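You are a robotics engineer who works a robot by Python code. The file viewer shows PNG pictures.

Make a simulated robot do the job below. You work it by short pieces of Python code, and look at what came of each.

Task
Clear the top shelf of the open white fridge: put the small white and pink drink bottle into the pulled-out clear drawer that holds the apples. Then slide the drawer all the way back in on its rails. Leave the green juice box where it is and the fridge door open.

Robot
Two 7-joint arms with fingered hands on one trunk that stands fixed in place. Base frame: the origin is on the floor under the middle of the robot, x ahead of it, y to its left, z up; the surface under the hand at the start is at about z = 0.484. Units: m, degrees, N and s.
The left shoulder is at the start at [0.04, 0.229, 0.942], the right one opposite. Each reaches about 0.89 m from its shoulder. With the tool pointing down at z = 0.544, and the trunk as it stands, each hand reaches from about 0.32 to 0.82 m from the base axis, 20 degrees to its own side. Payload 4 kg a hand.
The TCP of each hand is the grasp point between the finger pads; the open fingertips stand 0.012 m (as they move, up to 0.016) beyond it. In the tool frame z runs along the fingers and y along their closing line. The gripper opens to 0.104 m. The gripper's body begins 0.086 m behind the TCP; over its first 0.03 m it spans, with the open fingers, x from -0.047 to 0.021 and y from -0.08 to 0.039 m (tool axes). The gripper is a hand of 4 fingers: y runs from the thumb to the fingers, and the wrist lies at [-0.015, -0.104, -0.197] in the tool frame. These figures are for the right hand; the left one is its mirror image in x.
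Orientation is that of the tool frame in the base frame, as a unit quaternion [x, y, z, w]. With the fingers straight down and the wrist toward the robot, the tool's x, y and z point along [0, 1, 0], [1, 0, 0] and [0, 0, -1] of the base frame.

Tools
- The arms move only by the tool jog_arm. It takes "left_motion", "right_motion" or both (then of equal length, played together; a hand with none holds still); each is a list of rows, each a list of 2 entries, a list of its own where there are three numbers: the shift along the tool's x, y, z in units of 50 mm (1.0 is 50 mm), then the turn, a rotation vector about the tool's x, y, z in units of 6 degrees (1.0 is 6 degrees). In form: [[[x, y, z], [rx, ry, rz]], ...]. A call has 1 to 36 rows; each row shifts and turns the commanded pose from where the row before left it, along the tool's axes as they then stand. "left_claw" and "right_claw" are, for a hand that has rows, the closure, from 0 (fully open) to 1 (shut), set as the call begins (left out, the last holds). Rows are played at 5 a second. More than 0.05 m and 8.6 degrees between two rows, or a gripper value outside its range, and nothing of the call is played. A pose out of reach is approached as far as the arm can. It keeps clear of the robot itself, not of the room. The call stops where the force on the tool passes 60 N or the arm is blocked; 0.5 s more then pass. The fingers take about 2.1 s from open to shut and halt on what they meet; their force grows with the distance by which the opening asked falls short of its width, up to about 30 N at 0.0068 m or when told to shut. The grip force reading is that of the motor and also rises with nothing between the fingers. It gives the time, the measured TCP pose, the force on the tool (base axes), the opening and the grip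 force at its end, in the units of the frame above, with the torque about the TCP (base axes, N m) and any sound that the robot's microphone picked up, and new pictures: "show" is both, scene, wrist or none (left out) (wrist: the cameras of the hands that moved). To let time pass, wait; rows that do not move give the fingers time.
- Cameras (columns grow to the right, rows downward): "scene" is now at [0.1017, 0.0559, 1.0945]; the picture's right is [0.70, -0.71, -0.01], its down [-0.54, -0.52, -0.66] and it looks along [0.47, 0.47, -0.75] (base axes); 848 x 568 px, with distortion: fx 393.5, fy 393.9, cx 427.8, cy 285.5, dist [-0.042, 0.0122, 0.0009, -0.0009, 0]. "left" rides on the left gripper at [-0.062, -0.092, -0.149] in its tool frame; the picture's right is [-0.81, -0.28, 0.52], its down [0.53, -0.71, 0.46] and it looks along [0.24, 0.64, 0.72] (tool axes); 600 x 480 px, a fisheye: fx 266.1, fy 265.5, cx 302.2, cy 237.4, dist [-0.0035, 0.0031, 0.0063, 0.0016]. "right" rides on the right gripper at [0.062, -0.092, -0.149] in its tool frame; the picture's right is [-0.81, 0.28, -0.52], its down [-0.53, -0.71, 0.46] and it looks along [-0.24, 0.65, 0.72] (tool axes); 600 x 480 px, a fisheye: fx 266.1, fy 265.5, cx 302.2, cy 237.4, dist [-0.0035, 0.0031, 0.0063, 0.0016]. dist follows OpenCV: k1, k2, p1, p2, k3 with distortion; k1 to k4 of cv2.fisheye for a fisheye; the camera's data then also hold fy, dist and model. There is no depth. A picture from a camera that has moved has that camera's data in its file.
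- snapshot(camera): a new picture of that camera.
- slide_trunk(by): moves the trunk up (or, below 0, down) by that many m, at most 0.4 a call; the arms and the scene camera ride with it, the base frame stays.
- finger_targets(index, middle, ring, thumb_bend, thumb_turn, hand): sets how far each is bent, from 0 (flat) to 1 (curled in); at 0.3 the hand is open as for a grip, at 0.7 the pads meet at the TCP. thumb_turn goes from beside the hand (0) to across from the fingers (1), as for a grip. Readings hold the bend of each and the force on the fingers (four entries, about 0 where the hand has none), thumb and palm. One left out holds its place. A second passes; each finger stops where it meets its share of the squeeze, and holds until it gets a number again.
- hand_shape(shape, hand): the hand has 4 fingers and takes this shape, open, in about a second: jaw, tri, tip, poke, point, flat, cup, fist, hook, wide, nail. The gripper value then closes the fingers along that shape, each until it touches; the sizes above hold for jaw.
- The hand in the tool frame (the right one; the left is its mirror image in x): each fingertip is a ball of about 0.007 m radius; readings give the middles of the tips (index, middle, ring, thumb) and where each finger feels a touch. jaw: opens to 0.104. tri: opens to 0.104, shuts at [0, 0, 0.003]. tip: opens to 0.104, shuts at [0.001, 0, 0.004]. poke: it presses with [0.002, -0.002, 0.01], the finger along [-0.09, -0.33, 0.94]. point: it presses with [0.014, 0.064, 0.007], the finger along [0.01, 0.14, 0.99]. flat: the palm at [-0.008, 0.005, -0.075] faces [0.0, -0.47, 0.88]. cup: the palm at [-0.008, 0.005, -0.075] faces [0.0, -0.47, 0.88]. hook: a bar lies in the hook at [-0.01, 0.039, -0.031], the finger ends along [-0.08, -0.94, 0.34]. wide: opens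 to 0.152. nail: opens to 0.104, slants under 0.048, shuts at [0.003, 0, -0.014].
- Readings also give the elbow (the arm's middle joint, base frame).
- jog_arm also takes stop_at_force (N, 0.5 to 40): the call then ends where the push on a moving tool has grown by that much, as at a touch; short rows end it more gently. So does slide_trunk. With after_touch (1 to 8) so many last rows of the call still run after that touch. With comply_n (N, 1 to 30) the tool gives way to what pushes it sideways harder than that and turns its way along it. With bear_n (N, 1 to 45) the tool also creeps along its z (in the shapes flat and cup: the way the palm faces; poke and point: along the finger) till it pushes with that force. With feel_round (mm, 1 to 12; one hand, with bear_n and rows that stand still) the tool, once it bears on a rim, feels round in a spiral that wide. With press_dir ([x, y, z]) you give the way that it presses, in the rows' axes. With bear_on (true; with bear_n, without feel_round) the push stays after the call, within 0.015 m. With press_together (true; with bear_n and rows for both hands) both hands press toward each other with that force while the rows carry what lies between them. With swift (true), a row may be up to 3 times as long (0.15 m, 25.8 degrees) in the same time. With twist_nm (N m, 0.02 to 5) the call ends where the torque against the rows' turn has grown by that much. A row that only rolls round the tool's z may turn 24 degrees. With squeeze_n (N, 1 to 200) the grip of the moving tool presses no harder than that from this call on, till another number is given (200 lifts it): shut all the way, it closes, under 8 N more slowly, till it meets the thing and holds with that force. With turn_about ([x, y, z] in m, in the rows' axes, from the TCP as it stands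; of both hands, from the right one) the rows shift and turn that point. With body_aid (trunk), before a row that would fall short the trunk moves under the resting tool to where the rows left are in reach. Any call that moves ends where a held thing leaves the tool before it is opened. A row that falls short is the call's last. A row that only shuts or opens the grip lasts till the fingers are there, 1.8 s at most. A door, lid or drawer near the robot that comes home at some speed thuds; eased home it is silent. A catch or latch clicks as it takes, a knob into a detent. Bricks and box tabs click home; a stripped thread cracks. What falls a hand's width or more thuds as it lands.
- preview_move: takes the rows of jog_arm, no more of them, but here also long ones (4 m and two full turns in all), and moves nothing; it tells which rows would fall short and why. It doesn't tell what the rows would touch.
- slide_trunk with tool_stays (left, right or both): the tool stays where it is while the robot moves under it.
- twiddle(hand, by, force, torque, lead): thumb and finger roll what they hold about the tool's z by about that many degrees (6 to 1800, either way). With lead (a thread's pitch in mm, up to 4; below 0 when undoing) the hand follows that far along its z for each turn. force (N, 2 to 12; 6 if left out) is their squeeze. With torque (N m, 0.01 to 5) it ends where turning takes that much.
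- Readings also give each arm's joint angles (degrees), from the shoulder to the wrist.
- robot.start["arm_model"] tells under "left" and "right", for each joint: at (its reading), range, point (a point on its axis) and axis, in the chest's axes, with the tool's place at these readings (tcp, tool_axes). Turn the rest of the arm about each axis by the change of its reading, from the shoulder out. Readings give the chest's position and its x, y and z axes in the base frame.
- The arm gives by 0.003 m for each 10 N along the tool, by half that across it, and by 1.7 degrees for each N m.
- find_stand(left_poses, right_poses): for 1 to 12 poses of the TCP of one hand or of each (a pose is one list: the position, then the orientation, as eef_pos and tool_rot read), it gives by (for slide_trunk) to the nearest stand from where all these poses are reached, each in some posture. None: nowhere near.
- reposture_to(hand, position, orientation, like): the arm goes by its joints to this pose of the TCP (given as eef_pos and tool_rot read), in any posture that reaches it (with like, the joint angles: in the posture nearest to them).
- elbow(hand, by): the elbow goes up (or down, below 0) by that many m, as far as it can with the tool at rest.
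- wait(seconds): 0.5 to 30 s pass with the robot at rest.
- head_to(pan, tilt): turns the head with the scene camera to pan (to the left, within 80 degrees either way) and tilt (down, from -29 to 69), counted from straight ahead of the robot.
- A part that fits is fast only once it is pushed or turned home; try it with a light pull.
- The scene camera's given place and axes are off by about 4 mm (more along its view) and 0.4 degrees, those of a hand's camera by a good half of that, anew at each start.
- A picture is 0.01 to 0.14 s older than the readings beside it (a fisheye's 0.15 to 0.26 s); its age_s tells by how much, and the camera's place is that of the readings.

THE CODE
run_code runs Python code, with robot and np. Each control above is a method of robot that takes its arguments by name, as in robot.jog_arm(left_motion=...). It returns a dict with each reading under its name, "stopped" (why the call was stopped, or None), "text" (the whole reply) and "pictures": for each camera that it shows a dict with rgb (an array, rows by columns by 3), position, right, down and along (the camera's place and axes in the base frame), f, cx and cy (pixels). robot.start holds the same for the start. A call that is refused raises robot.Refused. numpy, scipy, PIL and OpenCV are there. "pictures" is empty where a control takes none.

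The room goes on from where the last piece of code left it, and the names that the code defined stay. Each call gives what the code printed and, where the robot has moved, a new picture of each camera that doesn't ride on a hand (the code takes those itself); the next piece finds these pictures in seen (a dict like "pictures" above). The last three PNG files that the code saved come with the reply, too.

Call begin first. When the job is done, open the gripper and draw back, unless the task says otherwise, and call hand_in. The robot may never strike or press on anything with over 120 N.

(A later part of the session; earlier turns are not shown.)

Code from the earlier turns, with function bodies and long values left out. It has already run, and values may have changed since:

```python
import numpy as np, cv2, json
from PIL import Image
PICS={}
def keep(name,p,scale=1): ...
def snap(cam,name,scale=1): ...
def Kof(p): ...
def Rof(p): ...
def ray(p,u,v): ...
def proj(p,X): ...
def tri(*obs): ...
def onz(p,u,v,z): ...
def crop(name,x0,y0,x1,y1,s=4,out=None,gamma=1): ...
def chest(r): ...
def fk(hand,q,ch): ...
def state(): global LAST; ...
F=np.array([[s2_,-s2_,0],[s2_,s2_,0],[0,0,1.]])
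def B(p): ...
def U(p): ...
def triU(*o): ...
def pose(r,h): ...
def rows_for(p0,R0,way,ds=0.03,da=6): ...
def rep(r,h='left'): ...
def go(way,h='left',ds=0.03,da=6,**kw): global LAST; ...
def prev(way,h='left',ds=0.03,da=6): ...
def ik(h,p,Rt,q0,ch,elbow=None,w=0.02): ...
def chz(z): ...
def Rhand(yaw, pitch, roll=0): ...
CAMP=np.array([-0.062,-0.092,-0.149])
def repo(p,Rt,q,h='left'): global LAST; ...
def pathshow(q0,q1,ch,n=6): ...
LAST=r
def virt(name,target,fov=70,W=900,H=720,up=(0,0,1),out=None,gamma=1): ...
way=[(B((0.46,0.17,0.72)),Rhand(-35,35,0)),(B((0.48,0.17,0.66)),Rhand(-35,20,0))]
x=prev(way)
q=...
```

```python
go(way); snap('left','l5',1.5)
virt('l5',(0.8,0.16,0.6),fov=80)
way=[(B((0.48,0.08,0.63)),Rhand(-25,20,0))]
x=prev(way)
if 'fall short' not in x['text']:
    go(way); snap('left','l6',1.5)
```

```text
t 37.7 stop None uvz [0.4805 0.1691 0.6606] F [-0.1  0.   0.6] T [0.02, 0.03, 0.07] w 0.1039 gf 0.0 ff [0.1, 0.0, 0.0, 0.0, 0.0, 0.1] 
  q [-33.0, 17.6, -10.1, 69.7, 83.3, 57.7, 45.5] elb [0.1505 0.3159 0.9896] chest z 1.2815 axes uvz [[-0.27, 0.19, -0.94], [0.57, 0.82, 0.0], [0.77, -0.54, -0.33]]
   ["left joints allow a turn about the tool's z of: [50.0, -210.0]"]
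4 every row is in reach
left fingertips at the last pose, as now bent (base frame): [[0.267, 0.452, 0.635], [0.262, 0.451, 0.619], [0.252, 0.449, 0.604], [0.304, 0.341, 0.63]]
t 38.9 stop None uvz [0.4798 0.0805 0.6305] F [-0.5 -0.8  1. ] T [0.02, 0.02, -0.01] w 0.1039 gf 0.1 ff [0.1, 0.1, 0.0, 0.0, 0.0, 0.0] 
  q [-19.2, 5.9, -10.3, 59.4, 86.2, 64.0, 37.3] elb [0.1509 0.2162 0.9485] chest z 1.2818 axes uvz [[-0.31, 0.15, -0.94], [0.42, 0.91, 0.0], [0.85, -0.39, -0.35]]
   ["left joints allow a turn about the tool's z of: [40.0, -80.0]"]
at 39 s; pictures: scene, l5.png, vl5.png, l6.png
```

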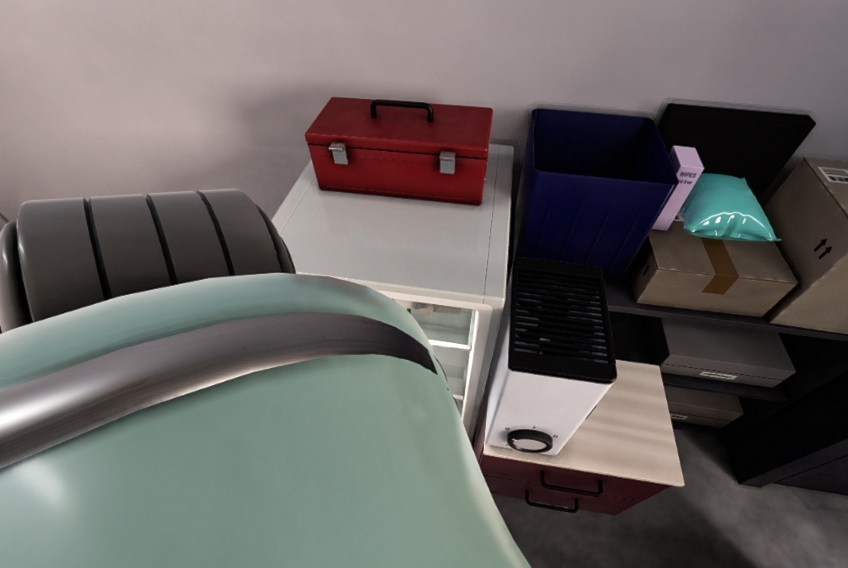

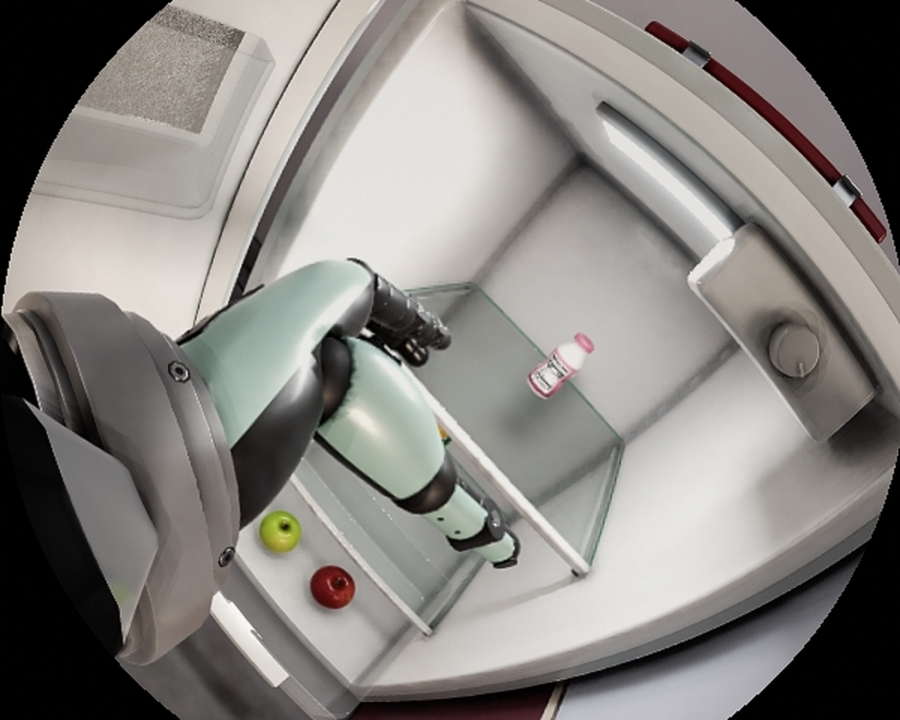

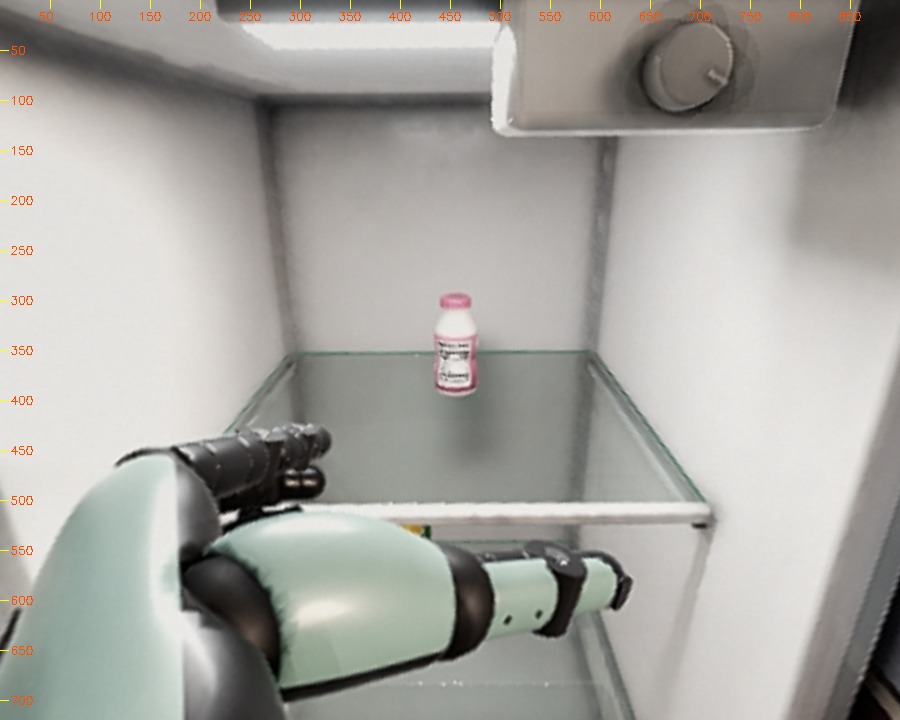

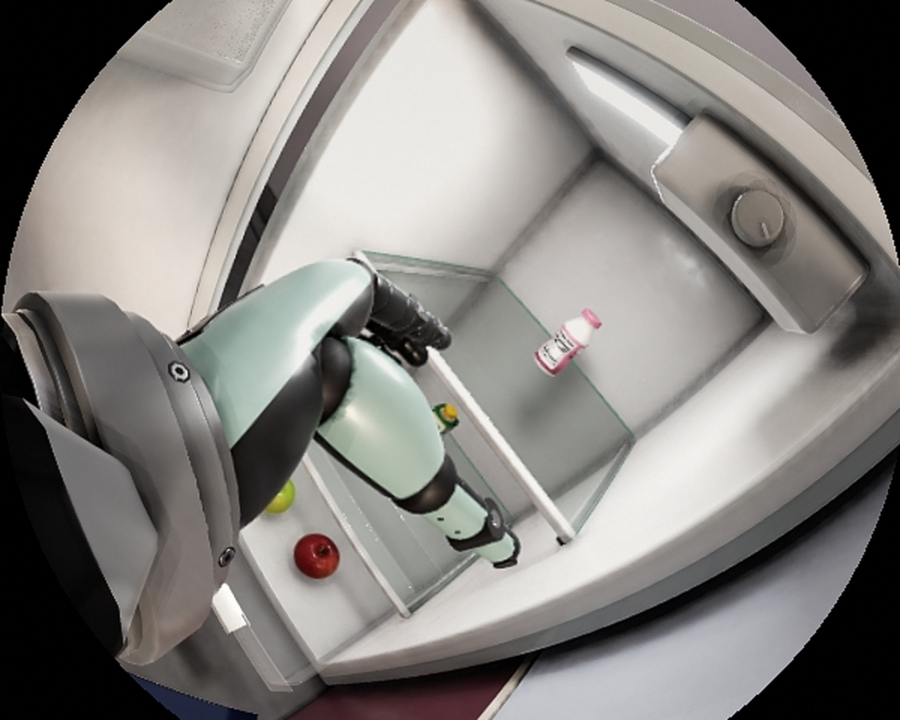

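```python
virt('l6',(0.8,0.16,0.6),fov=80)
virt('l4',(0.62,0.16,0.3),fov=70)
virt('l5',(0.55,0.12,0.15),fov=60,out='wl5')
```

```text
at 39 s; pictures: vl6.png, vl4.png, wl5.png
```

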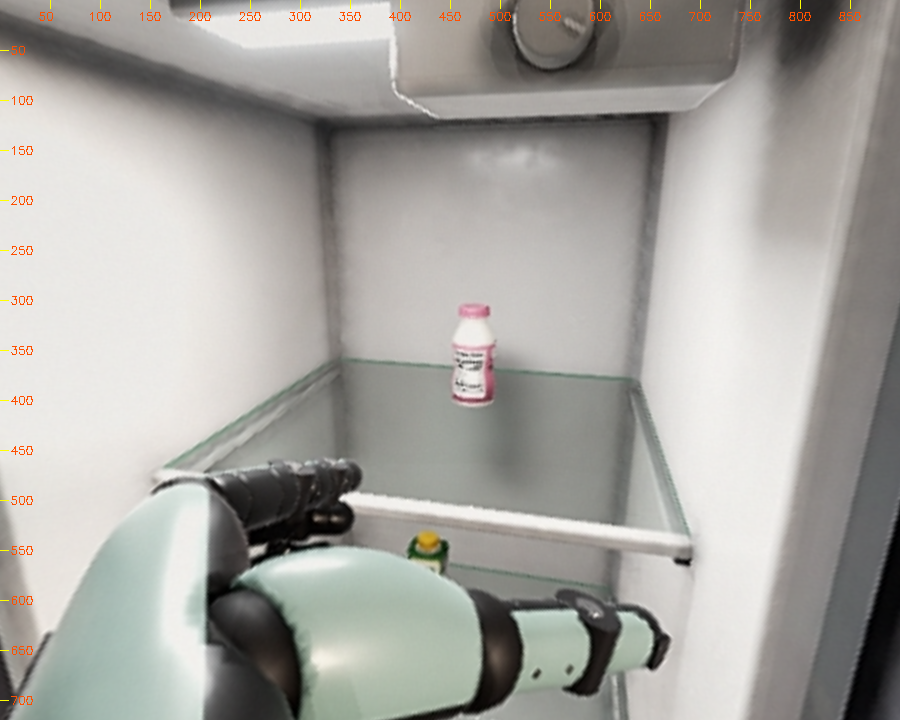

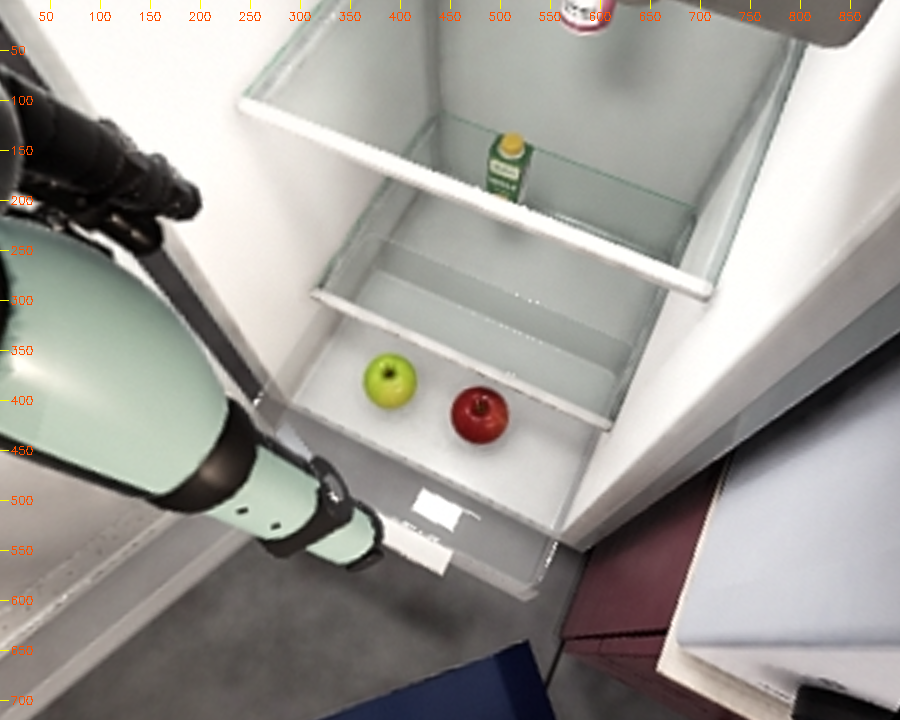

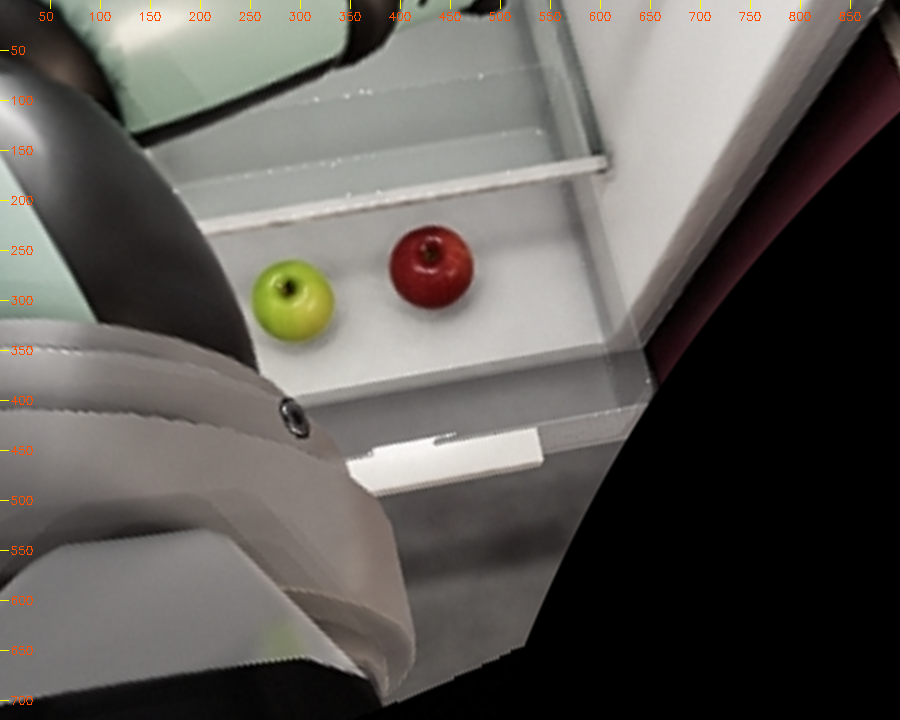

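```python
virt('l3',(0.55,0.16,0.15),fov=50,out='wl3')
virt('l6',(0.55,0.08,0.15),fov=60,out='wl6')
virt('l0',(0.5,0.16,0.15),fov=45,out='wl0',up=(1,0,0))
```

```text
at 39 s; pictures: wl3.png, wl6.png, wl0.png
```

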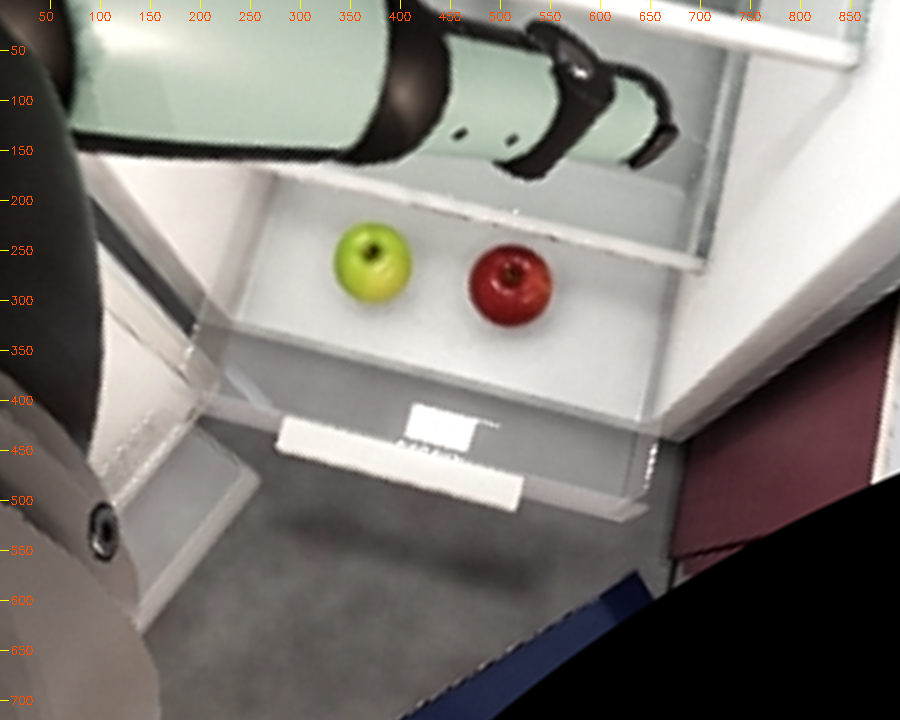

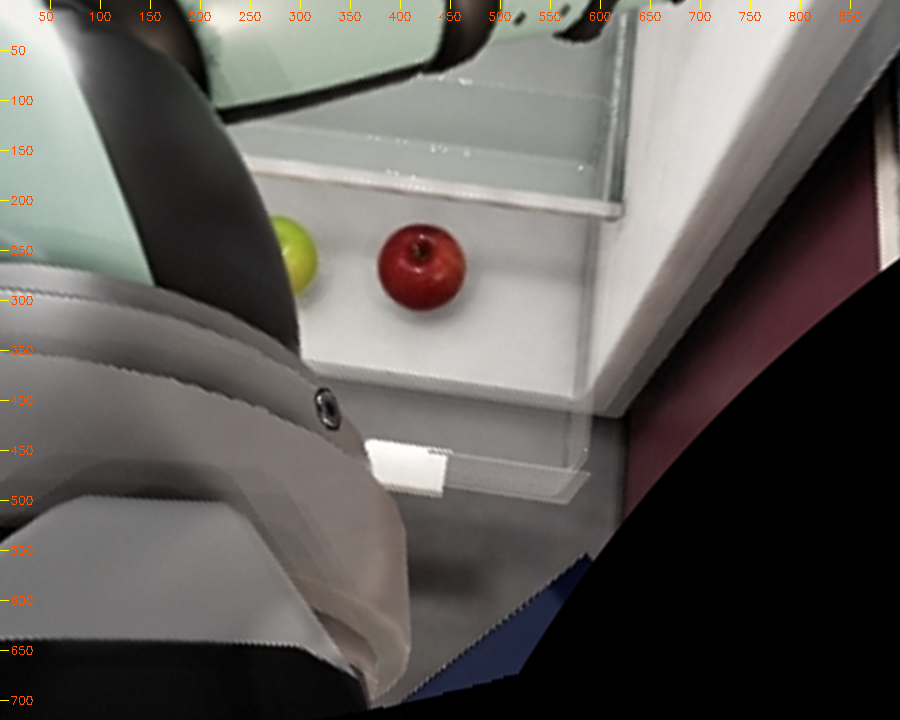

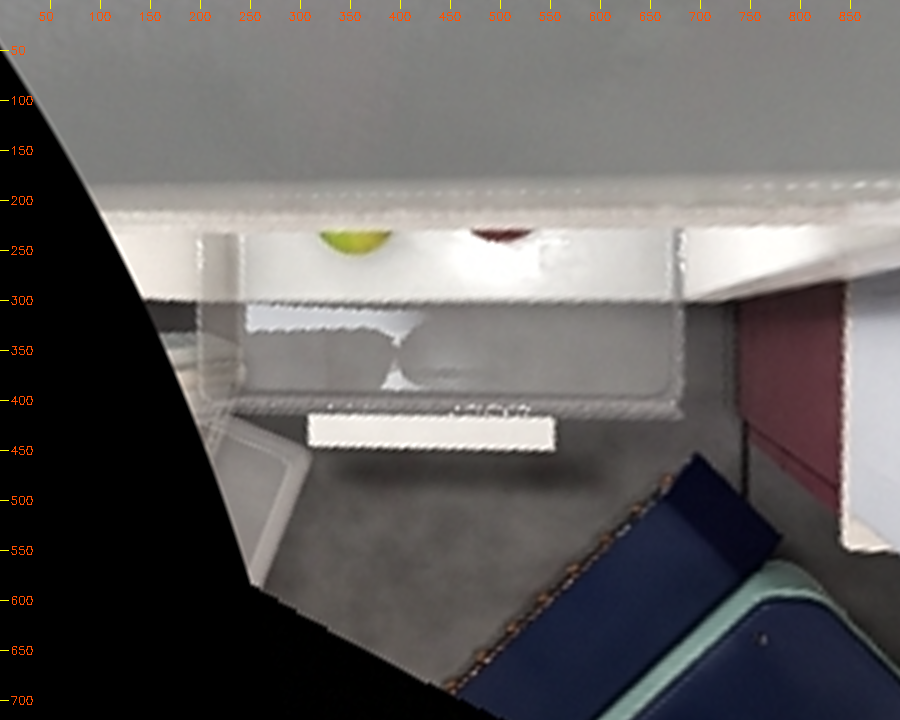

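```python
P={}
P['bottle base front']=triU(('vl5',456,395),('vl6',473,406),('vl4',586,35),('s0',346,208),('s5',211,223))
P['cap top']=triU(('vl5',456,297),('vl6',474.5,307))
P['shelf FR']=triU(('vl5',710,510),('vl6',690,541),('vl4',711,290))
P['shelf FL']=triU(('vl6',158,472),('vl4',240,102),('s0',224,272.5),('s5',86.5,326))
P['shelf BR']=triU(('vl5',592,351),('vl6',636,379))
P['shelf BL']=triU(('vl5',290,354),('vl6',338,360),('s0',268,176))
P['low FR']=triU(('vl4',612,424),('wl5',607,161),('wl6',622,209),('wl3',706,265))
P['low FL']=triU(('vl4',314,293),('l4',504/1.5,401/1.5),('l3',500,500))
P['handle RF']=triU(('vl4',443,575),('wl5',542,463),('wl6',442,496),('wl3',517,510),('wl0',555,451),('s5',322,455))
P['handle RB']=triU(('vl4',455,552),('wl5',537,429),('wl6',447,454),('wl3',523,479),('wl0',555,417),('s5',320.5,444))
P['handle LF']=triU(('wl3',276,447),('wl0',308,446))
P['red stem']=triU(('vl4',481,406),('wl5',431,252),('wl6',420,250),('wl3',512,274))
P['red']=triU(('vl4',480,415),('wl5',432,267),('wl6',422,267),('wl3',510,285),('s0',371.5,380.5),('s5',294.5,392))
P['green']=triU(('vl4',390,381),('wl5',293,300),('wl3',373,263),('s5',244.5,412))
P['drawer top FR']=triU(('wl3',622,520),('wl6',570,503),('vl4',527,600),('wl0',682,417))
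P['drawer bot FR']=triU(('wl3',648,510),('wl6',590,473),('wl5',655,400))
P['fridge floor FR']=triU(('wl3',650,424),('wl6',590,399),('vl4',560,530),('wl5',618,341))
P['box FBL']=triU(('vl5',498,128),('vl6',398,90),('s0',305,183))
P['box BBL']=triU(('vl5',500,135),('vl6',436,117))
P['knob']=triU(('vl5',692,64),('vl6',553,26),('s0',350,175))
P['juice cap']=triU(('vl6',428,540),('vl4',512,143),('s0',338.5,259))
P['fridge TFL']=triU(('l3',335/1.5,131/1.5),('l4',314/1.5,89/1.5),('l2',221/1.5,262/1.5))
P['door top hinge']=triU(('l3',303/1.5,139/1.5),('l4',286/1.5,108/1.5),('l2',186/1.5,262/1.5))
P['bin upper corner']=triU(('l5',200/1.5,134/1.5),('l4',290/1.5,270/1.5))
P['bin upper bottom corner']=triU(('l5',205/1.5,217/1.5),('l6',236/1.5,91/1.5))
P['lowbin corner']=triU(('wl3',260,480),('wl0',312,456))
for k,v in P.items(): print(k,v)
```

```text
bottle base front (array([0.844 , 0.1516, 0.5428]), [0.0033, 0.0063, 0.009, 0.0022, 0.0106])
cap top (array([0.8866, 0.1541, 0.6372]), [0.0027, 0.0027])
shelf FR (array([ 0.6574, -0.0291,  0.5346]), [0.0015, 0.0025, 0.0015])
shelf FL (array([0.6676, 0.3835, 0.5212]), [0.0049, 0.0014, 0.0031, 0.0028])
shelf BR (array([ 0.9984, -0.0269,  0.5373]), [0.0042, 0.0042])
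shelf BL (array([0.995 , 0.3717, 0.5346]), [0.0043, 0.0047, 0.0047])
low FR (array([ 0.6546, -0.0269,  0.2428]), [0.0016, 0.0038, 0.0044, 0.0019])
low FL (array([0.3728, 0.0403, 0.9183]), [0.0002, 0.0002, 0.0004])
handle RF (array([0.4311, 0.072 , 0.1992]), [0.0028, 0.0091, 0.0055, 0.0021, 0.0033, 0.0093])
handle RB (array([0.4577, 0.0718, 0.199 ]), [0.0018, 0.0087, 0.0056, 0.0036, 0.0029, 0.0103])
handle LF (array([0.4311, 0.2726, 0.1985]), [0.0021, 0.0021])
red stem (array([0.6296, 0.1211, 0.1843]), [0.0018, 0.0052, 0.0052, 0.0043])
red (array([0.6341, 0.1228, 0.1344]), [0.0009, 0.0117, 0.0048, 0.0038, 0.0086, 0.0071])
green (array([0.6199, 0.248 , 0.1475]), [0.001, 0.0104, 0.0029, 0.01])
drawer top FR (array([ 0.4538, -0.0267,  0.1285]), [0.0078, 0.0038, 0.0035, 0.0078])
drawer bot FR (array([ 0.465 , -0.0283,  0.1982]), [0.0071, 0.0049, 0.0082])
fridge floor FR (array([ 0.5434, -0.0292,  0.1331]), [0.0046, 0.0079, 0.0024, 0.0033])
box FBL (array([0.5833, 0.1357, 0.7852]), [0.0037, 0.0057, 0.0028])
box BBL (array([0.6539, 0.1322, 0.7859]), [0.0003, 0.0003])
knob (array([0.566 , 0.0657, 0.8049]), [0.0016, 0.0038, 0.0032])
juice cap (array([0.8855, 0.2108, 0.3407]), [0.0018, 0.0014, 0.0028])
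fridge TFL (array([0.5593, 0.4301, 0.8781]), [0.0024, 0.0021, 0.0007])
door top hinge (array([0.5257, 0.4338, 0.8718]), [0.0021, 0.0017, 0.0006])
bin upper corner (array([0.4664, 0.4715, 0.6693]), [0.0195, 0.0195])
bin upper bottom corner (array([0.4139, 0.2968, 0.6817]), [0.0025, 0.0025])
lowbin corner (array([0.4102, 0.2989, 0.0964]), [0.0034, 0.0034])
at 39 s; pictures: none, as the robot has not moved
```

```python
r=state(); rep(r); snap('left','l7')
for k in ['position','right','along']: print(PICS['l6'][k],PICS['l7'][k])
a=cv2.cvtColor(PICS['l6']['rgb'],cv2.COLOR_RGB2GRAY).astype(np.float32); b=cv2.cvtColor(PICS['l7']['rgb'],cv2.COLOR_RGB2GRAY).astype(np.float32)
print(cv2.phaseCorrelate(a[180:300,320:440].copy(),b[180:300,320:440].copy()))
# obstacle model in fridge frame
BOX={'top':([0.545,-0.075,0.83],[1.05,0.43,0.885]),'rwall':([0.545,-0.075,0],[1.05,-0.028,0.885]),'lwall':([0.545,0.375,0],[1.05,0.43,0.885]),
'back':([1.0,-0.075,0],[1.05,0.43,0.885]),'thermo':([0.58,-0.005,0.783],[0.657,0.138,0.84]),'knob':([0.555,0.045,0.785],[0.585,0.088,0.825]),'lamp':([0.60,0.13,0.808],[0.68,0.30,0.84]),
'shelf':([0.652,-0.03,0.525],[1.0,0.38,0.54]),'lowshelf':([0.65,-0.03,0.23],[1.0,0.38,0.247]),'purifier':([0.41,-0.29,0],[0.8,-0.088,0.87]),
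'drfront':([0.452,-0.03,0.09],[0.464,0.37,0.205]),'handle':([0.43,0.07,0.18],[0.457,0.275,0.203]),'drright':([0.452,-0.03,0.09],[0.8,-0.018,0.205]),'drfloor':([0.452,-0.03,0.09],[0.8,0.37,0.107])}
SPH={'red':([0.63,0.122,0.142],0.038),'green':([0.62,0.248,0.142],0.037)}
nD=np.array([0.39,0.92,0]); tD=np.array([-0.92,0.39,0])
DB={'door':([0.52,-0.32,0.04],[0.58,0.21,0.88]),'binU':([0.43,-0.27,0.665],[0.53,0.16,0.78]),'binL':([0.43,-0.27,0.08],[0.53,0.16,0.22])}
def dbox(X,lo,hi):
    lo=np.array(lo);hi=np.array(hi); d=np.maximum(lo-X,X-hi); return np.linalg.norm(np.maximum(d,0),axis=-1)+np.minimum(d.max(-1),0)
def handsph(op=0.06):
    S=[]
    for x in (-0.006,0.011,0.028):
        for s in np.linspace(0,1,4): S.append([x,op*(1-s)+max(0.05,op)*s,0.003-0.045*s,0.009])
        for s in np.linspace(0,1,4): S.append([x,max(0.05,op)*(1-s)+0.015*s,-0.045-0.045*s,0.012])
    for s in np.linspace(0,1,4): S.append([0,-op*(1-s)-max(0.045,op-0.005)*s,0.003-0.045*s,0.009])
    S+= [[0,-0.045,-0.07,0.018],[0.005,-0.04,-0.095,0.026],[0.022,-0.02,-0.11,0.026],[0.022,-0.05,-0.115,0.028],[0.015,-0.06,-0.14,0.04],[0.015,-0.08,-0.165,0.04],[-0.062,-0.092,-0.149,0.025],[-0.035,-0.085,-0.155,0.02]]
    return np.array(S)
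def spheres(p,Rt,pts,op=0.06):
    H=handsph(op); C=[(p+Rt@h[:3],h[3],'hand' if h[0]>-0.03 else 'cam') for h in H]
    sh,el,wr=pts[1],pts[3],pts[5]; f0=pts[4]
    for s in np.linspace(0.2,1,6): C.append((sh+(el-sh)*s,0.06 if s<0.5 else 0.045,'upper'))
    C.append((el,0.068,'elbow'))
    for s,rr in [(0,0.035),(0.25,0.05),(0.45,0.068),(0.65,0.062),(0.85,0.035),(1,0.048)]: C.append((f0+(wr-f0)*s,rr,'fore' if s<1 else 'wrist'))
    return np.array([c[0] for c in C])@F,np.array([c[1] for c in C]),[c[2] for c in C]
def clear(p,Rt,pts,op=0.06,n=4,skip=()):
    X,rr,nm=spheres(p,Rt,pts,op); out=[]
    XD=np.c_[X@nD,X@tD,X[:,2]]
    for k,(lo,hi) in BOX.items(): d=dbox(X,lo,hi)-rr; i=d.argmin(); out.append((round(float(d[i]),3),k,nm[i]))
    for k,(lo,hi) in DB.items(): d=dbox(XD,lo,hi)-rr; i=d.argmin(); out.append((round(float(d[i]),3),k,nm[i]))
    for k,(c,r_) in SPH.items(): d=np.linalg.norm(X-c,axis=1)-r_-rr; i=d.argmin(); out.append((round(float(d[i]),3),k,nm[i]))
    return [o for o in sorted(out) if o[1] not in skip][:n]
def now(op=0.06,skip=()):
    p,Rt=pose(LAST,'left'); pf,_,pts=fk('left',LAST['left_joint angles'],chest(LAST)); pts=pts.copy(); pts[5]=p+Rt@[0.015,-0.104,-0.197]
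    print('  clear',clear(p,Rt,pts,op,skip=skip),'wr',U(pts[5]))
def plan(tc,Rt,zc,el,q0=None,op=0.06,skip=()):
    q,e=ik('left',B(tc),Rt,q0 if q0 is not None else LAST['left_joint angles'],chz(zc),B(el)); p,RR,pts=fk('left',q,chz(zc))
    print(tc,zc,q.round(),round(e,3),'el',U(pts[3]).round(2),'wr',U(pts[5]).round(2),clear(p,RR,pts,op,skip=skip)); return q
now()
for zc in [1.05,0.95,0.88]:
    for tc,ya,pi in [((0.5,0.17,0.62),-35,25),((0.65,0.17,0.61),-35,25),((0.78,0.17,0.61),-35,30),((0.87,0.155,0.595),-40,50)]:
        plan(tc,Rhand(ya,pi),zc,(0.15,0.25,0.4),[-20,15,10,100,130,60,-30])
for zc in [0.9,0.85,0.8]:
    for ya in [-50,-70,-85]:
        plan((0.535,0.06,0.163),Rhand(ya,50),zc,(0.1,0.25,0.4),[-20,15,10,60,130,60,-30],op=0.04)
```

```text
t 39.4 stop None uvz [0.4783 0.08   0.6298] F [ 0.4 -0.5 -0.3] T [-0.02, 0.0, -0.03] w 0.1039 gf 0.0 ff [0.0, 0.1, 0.0, 0.0, 0.0, 0.0] 
  q [-19.4, 5.9, -10.3, 59.5, 86.2, 63.8, 37.3] elb [0.1498 0.2172 0.9518] chest z 1.2824 axes uvz [[-0.31, 0.15, -0.94], [0.42, 0.91, -0.0], [0.85, -0.4, -0.35]]
[0.2051 0.2692 0.7383] [0.2029 0.2707 0.7389]
[0.8132 0.0047 0.5819] [0.8135 0.0017 0.5816]
[ 0.3366  0.8119 -0.477 ] [ 0.3408  0.8091 -0.479 ]
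((-0.21679060629403324, -0.4653940074542646), 1.0069662880897523)
  clear [(0.095, 'rwall', 'hand'), (0.103, 'purifier', 'hand'), (0.135, 'binU', 'hand'), (0.155, 'knob', 'hand')] wr [0.2622 0.066  0.6841]
(0.5, 0.17, 0.62) 1.05 [-42. -16.  33. 121. 136.  14. -47.] 0.0 el [-0.01  0.22  0.78] wr [0.29 0.19 0.69] [(0.053, 'binU', 'hand'), (0.093, 'door', 'hand'), (0.125, 'lwall', 'hand'), (0.127, 'shelf', 'hand')]
(0.65, 0.17, 0.61) 1.05 [-22.  -1.  40. 105. 162.  21. -72.] 0.0 el [0.13 0.22 0.72] wr [0.44 0.19 0.68] [(0.034, 'shelf', 'hand'), (0.043, 'binU', 'fore'), (0.067, 'thermo', 'cam'), (0.075, 'knob', 'cam')]
(0.78, 0.17, 0.61) 1.05 [ -9.  19.  33.  86. 164.  28. -68.] 0.0 el [0.26 0.24 0.73] wr [0.57 0.19 0.7 ] [(0.02, 'binU', 'fore'), (0.022, 'thermo', 'cam'), (0.035, 'shelf', 'hand'), (0.045, 'lamp', 'cam')]
(0.87, 0.155, 0.595) 1.05 [  49.   10.   93.   62.  164.   32. -172.] 0.026 el [0.43 0.02 0.83] wr [0.7  0.16 0.74] [(-0.051, 'thermo', 'fore'), (-0.041, 'knob', 'fore'), (-0.016, 'lamp', 'fore'), (-0.004, 'top', 'fore')]
(0.5, 0.17, 0.62) 0.95 [-46. -16.  36. 140. 164.  27. -72.] 0.0 el [-0.02  0.24  0.7 ] wr [0.29 0.19 0.69] [(0.053, 'binU', 'hand'), (0.093, 'door', 'hand'), (0.125, 'lwall', 'hand'), (0.127, 'shelf', 'hand')]
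(0.65, 0.17, 0.61) 0.95 [-31.  11.  35. 122. 164.  40. -61.] 0.0 el [0.14 0.3  0.65] wr [0.44 0.19 0.68] [(0.016, 'binU', 'fore'), (0.034, 'shelf', 'hand'), (0.067, 'thermo', 'cam'), (0.075, 'knob', 'cam')]
(0.78, 0.17, 0.61) 0.95 [-35.  63.  11. 101. 164.  52. -10.] 0.094 el [0.36 0.4  0.81] wr [0.57 0.19 0.69] [(-0.054, 'door', 'elbow'), (-0.04, 'binU', 'elbow'), (0.029, 'thermo', 'cam'), (0.033, 'shelf', 'hand')]
(0.87, 0.155, 0.595) 0.95 [  39.   10.   67.   78.  164.   52. -146.] 0.0 el [0.41 0.04 0.7 ] wr [0.7  0.16 0.74] [(-0.0, 'thermo', 'fore'), (0.009, 'knob', 'fore'), (0.025, 'lamp', 'fore'), (0.026, 'shelf', 'hand')]
(0.5, 0.17, 0.62) 0.88 [-50.  -9.  37. 144. 164.  30. -65.] 0.357 el [-0.01  0.28  0.64] wr [0.3  0.2  0.65] [(0.056, 'binU', 'hand'), (0.085, 'door', 'hand'), (0.104, 'shelf', 'hand'), (0.112, 'lwall', 'hand')]
(0.65, 0.17, 0.61) 0.88 [-46.  34.  33. 132. 164.  57. -36.] 0.0 el [0.21 0.41 0.67] wr [0.44 0.19 0.68] [(-0.074, 'binU', 'elbow'), (-0.005, 'door', 'elbow'), (0.034, 'shelf', 'hand'), (0.067, 'thermo', 'cam')]
(0.78, 0.17, 0.61) 0.88 [-66.  75.  33. 108. 164.  56.   6.] 0.346 el [0.39 0.41 0.83] wr [0.56 0.2  0.66] [(-0.078, 'door', 'elbow'), (-0.021, 'binU', 'fore'), (0.025, 'shelf', 'hand'), (0.028, 'lwall', 'fore')]
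(0.87, 0.155, 0.595) 0.88 [  38.   13.   59.   85.  164.   63. -141.] 0.0 el [0.42 0.06 0.63] wr [0.7  0.16 0.74] [(0.015, 'thermo', 'fore'), (0.026, 'lamp', 'wrist'), (0.026, 'shelf', 'hand'), (0.035, 'knob', 'fore')]
(0.535, 0.06, 0.163) 0.9 [-10.   6.   8.  51.  86.  23.  -0.] 0.0 el [0.2  0.19 0.56] wr [0.37 0.1  0.3 ] [(-0.004, 'drfront', 'hand'), (0.002, 'handle', 'hand'), (0.027, 'drfloor', 'hand'), (0.029, 'red', 'hand')]
(0.535, 0.06, 0.163) 0.9 [-11.  16.  -0.  47.  50.  15.  36.] 0.0 el [0.23 0.22 0.57] wr [0.39 0.15 0.3 ] [(-0.0, 'drfront', 'hand'), (0.006, 'handle', 'hand'), (0.021, 'red', 'hand'), (0.027, 'drfloor', 'hand')]
(0.535, 0.06, 0.163) 0.9 [ -6.  10.  27.  40. 124. -25. -73.] 0.0 el [0.24 0.19 0.56] wr [0.42 0.19 0.3 ] [(0.007, 'drfront', 'hand'), (0.012, 'handle', 'hand'), (0.013, 'red', 'hand'), (0.027, 'drfloor', 'hand')]
(0.535, 0.06, 0.163) 0.85 [-18.   4.  13.  70. 112.  23. -31.] 0.0 el [0.16 0.21 0.51] wr [0.37 0.1  0.3 ] [(-0.004, 'drfront', 'hand'), (0.002, 'handle', 'hand'), (0.027, 'drfloor', 'hand'), (0.029, 'red', 'hand')]
(0.535, 0.06, 0.163) 0.85 [-19.   8.  17.  68. 118.   1. -47.] 0.0 el [0.17 0.23 0.52] wr [0.39 0.15 0.3 ] [(-0.0, 'drfront', 'hand'), (0.006, 'handle', 'hand'), (0.021, 'red', 'hand'), (0.027, 'drfloor', 'hand')]
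(0.535, 0.06, 0.163) 0.85 [-19.  28.  -8.  63.  42.   9.  48.] 0.0 el [0.25 0.29 0.55] wr [0.42 0.19 0.3 ] [(0.007, 'drfront', 'hand'), (0.012, 'handle', 'hand'), (0.013, 'red', 'hand'), (0.027, 'drfloor', 'hand')]
(0.535, 0.06, 0.163) 0.8 [-23.   4.  13.  85. 130.  27. -50.] 0.0 el [0.13 0.23 0.47] wr [0.37 0.1  0.3 ] [(-0.004, 'drfront', 'hand'), (0.002, 'handle', 'hand'), (0.027, 'drfloor', 'hand'), (0.029, 'red', 'hand')]
(0.535, 0.06, 0.163) 0.8 [-26.  12.  12.  83. 158.  11. -80.] 0.0 el [0.16 0.27 0.49] wr [0.39 0.15 0.3 ] [(-0.0, 'drfront', 'hand'), (0.006, 'handle', 'hand'), (0.021, 'red', 'hand'), (0.027, 'drfloor', 'hand')]
(0.535, 0.06, 0.163) 0.8 [-27.  27.   0.  79. 147.   3. -60.] 0.0 el [0.22 0.32 0.51] wr [0.42 0.19 0.3 ] [(0.007, 'drfront', 'hand'), (0.012, 'handle', 'hand'), (0.013, 'red', 'hand'), (0.027, 'drfloor', 'hand')]
at 39 s; pictures: scene, l7.png
```

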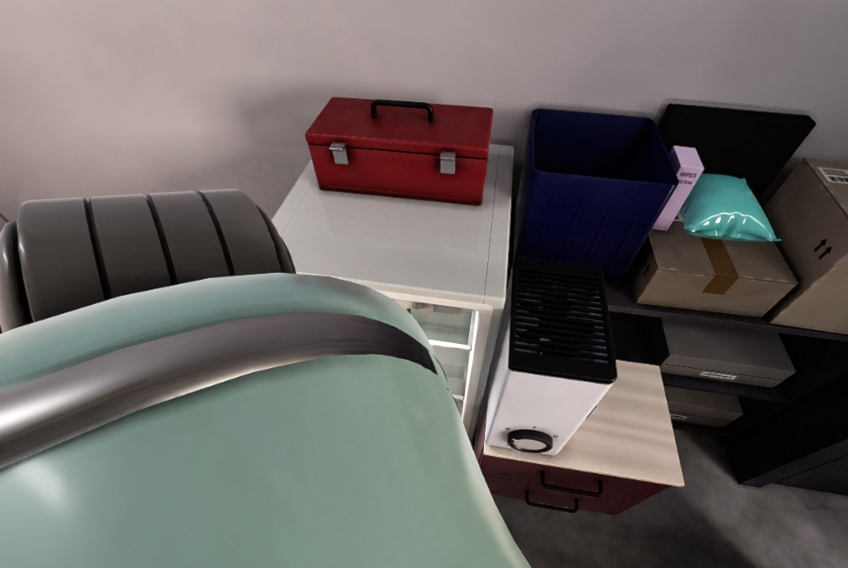

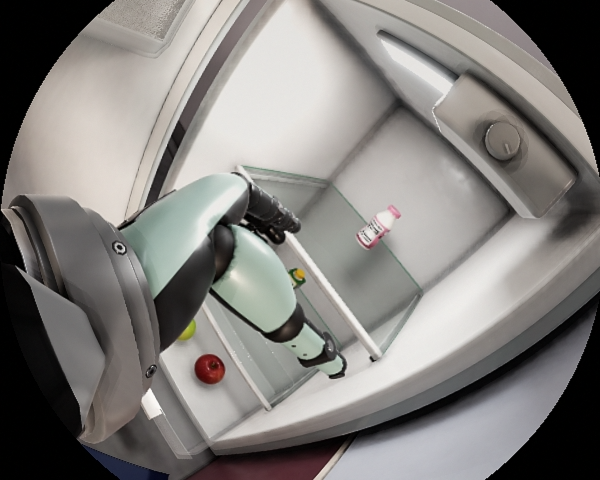

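```python
q=LAST['left_joint angles']
for zc,tc,ya,pi in [(1.28,(0.55,0.14,0.63),-20,15),(1.15,(0.55,0.14,0.63),-20,15),(1.15,(0.68,0.16,0.61),-20,15),(1.02,(0.68,0.16,0.61),-20,15),(1.02,(0.78,0.17,0.60),-20,15),(1.02,(0.87,0.155,0.59),-20,15),(0.97,(0.87,0.155,0.59),-20,15),(1.02,(0.58,0.14,0.62),-20,15),(1.02,(0.58,0.14,0.45),-20,20),(0.87,(0.58,0.14,0.33),-20,15),(0.87,(0.69,0.12,0.30),-20,15),(0.93,(0.69,0.12,0.30),-45,70),(0.9,(0.53,0.08,0.16),-45,70)]:
    q=plan(tc,Rhand(ya,pi),zc,(0.15,0.22,0.4),q)
```

```text
(0.55, 0.14, 0.63) 1.28 [-11.   3.  13.  47.  66.  54.  50.] 0.0 el [0.18 0.18 0.94] wr [0.33 0.11 0.67] [(0.097, 'shelf', 'hand'), (0.102, 'rwall', 'hand'), (0.109, 'binU', 'hand'), (0.13, 'door', 'hand')]
(0.55, 0.14, 0.63) 1.15 [-27.  -5.  19.  91.  83.  41.  17.] 0.0 el [0.08 0.21 0.83] wr [0.33 0.11 0.67] [(0.097, 'shelf', 'hand'), (0.102, 'rwall', 'hand'), (0.109, 'binU', 'hand'), (0.13, 'door', 'hand')]
(0.68, 0.16, 0.61) 1.15 [-9.  2. 32. 71. 76. 30. 21.] 0.0 el [0.19 0.17 0.81] wr [0.46 0.13 0.65] [(0.033, 'shelf', 'hand'), (0.061, 'knob', 'cam'), (0.066, 'thermo', 'cam'), (0.088, 'binU', 'fore')]
(0.68, 0.16, 0.61) 1.02 [-15.  -1.  34. 102. 120.  32. -28.] 0.0 el [0.15 0.19 0.68] wr [0.46 0.13 0.65] [(0.033, 'shelf', 'hand'), (0.061, 'knob', 'cam'), (0.066, 'thermo', 'cam'), (0.087, 'binU', 'fore')]
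(0.78, 0.17, 0.6) 1.02 [ -2.   8.  38.  83. 119.  26. -28.] 0.0 el [0.25 0.17 0.68] wr [0.56 0.14 0.64] [(0.023, 'shelf', 'hand'), (0.06, 'thermo', 'cam'), (0.075, 'binU', 'fore'), (0.079, 'knob', 'cam')]
(0.87, 0.155, 0.59) 1.02 [ 13.  19.  34.  58. 104.  24. -10.] 0.0 el [0.35 0.15 0.71] wr [0.65 0.12 0.63] [(0.013, 'shelf', 'hand'), (0.074, 'thermo', 'fore'), (0.078, 'knob', 'fore'), (0.086, 'binU', 'elbow')]
(0.87, 0.155, 0.59) 0.97 [ 11.  18.  34.  70. 124.  28. -32.] 0.0 el [0.34 0.16 0.66] wr [0.65 0.12 0.63] [(0.013, 'shelf', 'hand'), (0.083, 'binU', 'elbow'), (0.088, 'thermo', 'cam'), (0.096, 'back', 'hand')]
(0.58, 0.14, 0.62) 1.02 [-29.  -7.  24. 116. 110.  39. -18.] 0.0 el [0.07 0.21 0.71] wr [0.36 0.11 0.66] [(0.067, 'shelf', 'hand'), (0.102, 'rwall', 'hand'), (0.118, 'knob', 'cam'), (0.12, 'binU', 'hand')]
(0.58, 0.14, 0.45) 1.02 [-21.  -1.  20.  80.  86.  41.  16.] 0.0 el [0.13 0.2  0.69] wr [0.37 0.11 0.5 ] [(0.076, 'shelf', 'hand'), (0.102, 'rwall', 'hand'), (0.125, 'binU', 'elbow'), (0.138, 'door', 'hand')]
(0.58, 0.14, 0.33) 0.87 [-23.  -0.  18.  84.  85.  43.  19.] 0.0 el [0.12 0.22 0.54] wr [0.36 0.11 0.37] [(0.068, 'lowshelf', 'hand'), (0.102, 'rwall', 'hand'), (0.106, 'drfront', 'hand'), (0.108, 'handle', 'hand')]
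(0.69, 0.12, 0.3) 0.87 [-4.  7. 21. 59. 78. 40. 27.] 0.0 el [0.23 0.17 0.53] wr [0.47 0.09 0.34] [(0.016, 'lowshelf', 'hand'), (0.08, 'rwall', 'cam'), (0.084, 'drfront', 'wrist'), (0.086, 'handle', 'wrist')]
(0.69, 0.12, 0.3) 0.93 [  0.  12.  27.  68. 157.  43. -95.] 0.0 el [0.27 0.17 0.6 ] wr [0.56 0.1  0.48] [(0.032, 'lowshelf', 'hand'), (0.042, 'shelf', 'cam'), (0.053, 'rwall', 'cam'), (0.111, 'binU', 'elbow')]
(0.53, 0.08, 0.16) 0.9 [ -9.   3.  14.  60. 130.  36. -58.] 0.0 el [0.19 0.17 0.56] wr [0.4  0.06 0.34] [(0.008, 'drfront', 'hand'), (0.009, 'red', 'hand'), (0.016, 'handle', 'hand'), (0.032, 'drfloor', 'hand')]
at 39 s; pictures: none, as the robot has not moved
```

```python
way=[(B((0.56,0.13,0.64)),Rhand(-20,17))]
prev(way); go(way); now()
LAST=robot.slide_trunk(by=-0.12,tool_stays='left'); rep(LAST); now()
r=state(); snap('left','l8',1.5)
```

```text
4 every row is in reach
left fingertips at the last pose, as now bent (base frame): [[0.284, 0.543, 0.646], [0.28, 0.542, 0.629], [0.271, 0.54, 0.614], [0.331, 0.436, 0.64]]
t 40.8 stop None uvz [0.5605 0.131  0.6398] F [-0.5 -0.2 -0.9] T [-0.02, -0.02, 0.0] w 0.1039 gf 0.1 ff [0.1, 0.1, 0.0, 0.0, 0.1, 0.0] 
  q [-14.5, 11.0, -4.4, 54.8, 88.8, 59.8, 40.7] elb [0.1952 0.216  0.9502] chest z 1.2824 axes uvz [[-0.28, 0.1, -0.96], [0.34, 0.94, -0.0], [0.9, -0.33, -0.29]]
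   ["left joints allow a turn about the tool's z of: [30.0, -70.0]"]
  clear [(0.093, 'rwall', 'hand'), (0.096, 'shelf', 'hand'), (0.113, 'binU', 'fore'), (0.124, 'knob', 'cam')] wr [0.3439 0.0994 0.6835]
t 43.3 stop None uvz [0.5607 0.1307 0.6413] F [-0.4  0.1  0.1] T [-0.02, 0.02, -0.01] w 0.1039 gf 0.0 ff [0.1, 0.0, 0.0, 0.0, 0.0, 0.0] 
  q [-30.4, 11.8, 1.9, 93.5, 102.6, 59.0, 13.4] elb [0.137  0.2849 0.8567] chest z 1.1614 axes uvz [[-0.28, 0.1, -0.95], [0.34, 0.94, -0.0], [0.9, -0.33, -0.3]]
  clear [(0.068, 'binU', 'elbow'), (0.092, 'rwall', 'hand'), (0.097, 'shelf', 'hand'), (0.123, 'knob', 'cam')] wr [0.3443 0.099  0.6858]
at 44 s; pictures: scene, l8.png
```

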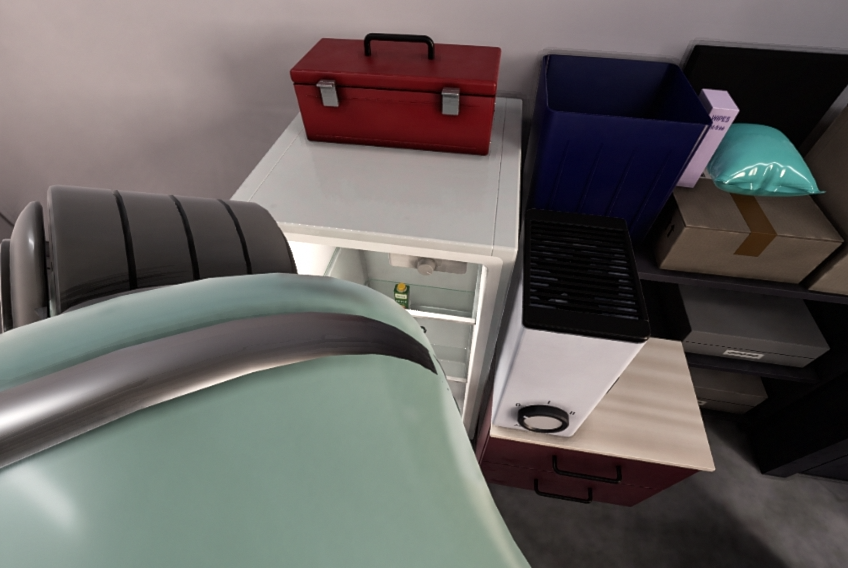

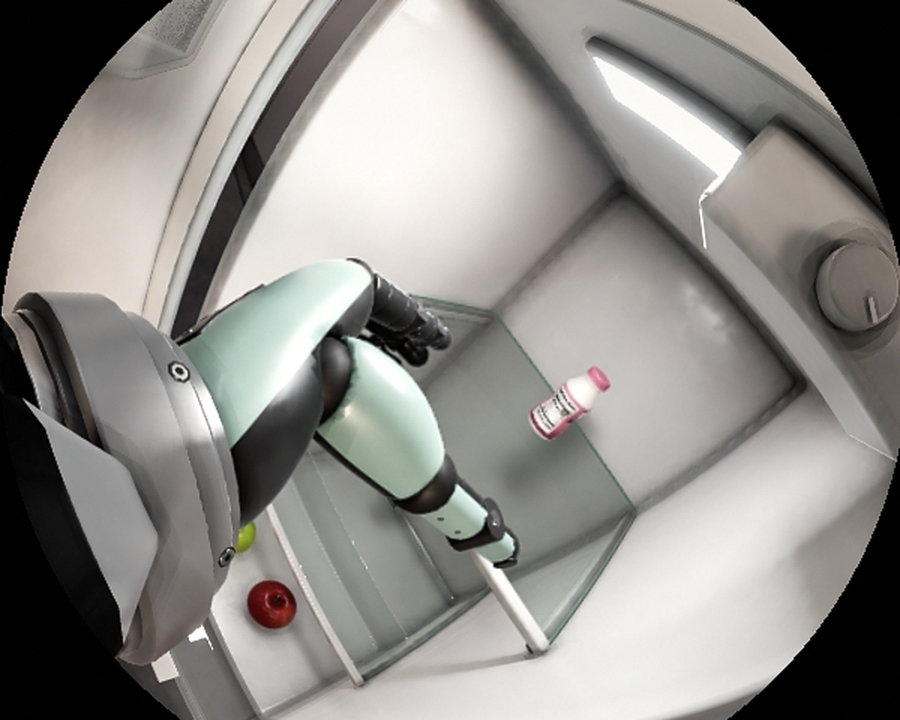

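```python
LAST=robot.elbow(hand='left',by=-0.03); rep(LAST); now()
way=[(B((0.68,0.15,0.63)),Rhand(-20,17))]
prev(way); go(way); now()
r=state(); snap('left','l9',1.5)
```

```text
t 44.6 stop None uvz [0.5607 0.1293 0.64  ] F [-0.3 -0.1  0.6] T [0.03, 0.01, -0.02] w 0.1039 gf 0.1 ff [0.1, 0.0, 0.1, 0.0, 0.0, 0.1] 
  q [-29.5, 4.1, 9.8, 93.4, 96.2, 50.6, 11.8] elb [0.1111 0.2573 0.8492] chest z 1.1617 axes uvz [[-0.28, 0.1, -0.96], [0.35, 0.94, -0.0], [0.9, -0.33, -0.3]]
   ['left hand out of reach, approached as far as the arm can: row 1']
  clear [(0.091, 'rwall', 'hand'), (0.096, 'shelf', 'hand'), (0.099, 'binU', 'elbow'), (0.123, 'knob', 'cam')] wr [0.344  0.0984 0.6843]
5 every row is in reach
left fingertips at the last pose, as now bent (base frame): [[0.353, 0.643, 0.636], [0.349, 0.642, 0.62], [0.341, 0.639, 0.605], [0.401, 0.536, 0.631]]
t 46.7 stop None uvz [0.6799 0.1517 0.6313] F [-0.1  0.4  0.3] T [0.0, -0.03, 0.02] w 0.1039 gf 0.0 ff [0.0, 0.0, 0.0, 0.0, 0.0, 0.0] 
  q [-16.7, 16.6, 10.0, 77.3, 104.7, 47.8, 13.5] elb [0.2167 0.2541 0.8407] chest z 1.1617 axes uvz [[-0.27, 0.1, -0.96], [0.33, 0.94, 0.0], [0.9, -0.32, -0.29]]
   ["left joints allow a turn about the tool's z of: [360.0, -50.0]"]
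  clear [(0.035, 'knob', 'cam'), (0.045, 'thermo', 'cam'), (0.055, 'shelf', 'hand'), (0.058, 'binU', 'fore')] wr [0.4632 0.118  0.6732]
at 47 s; pictures: scene, l9.png
```

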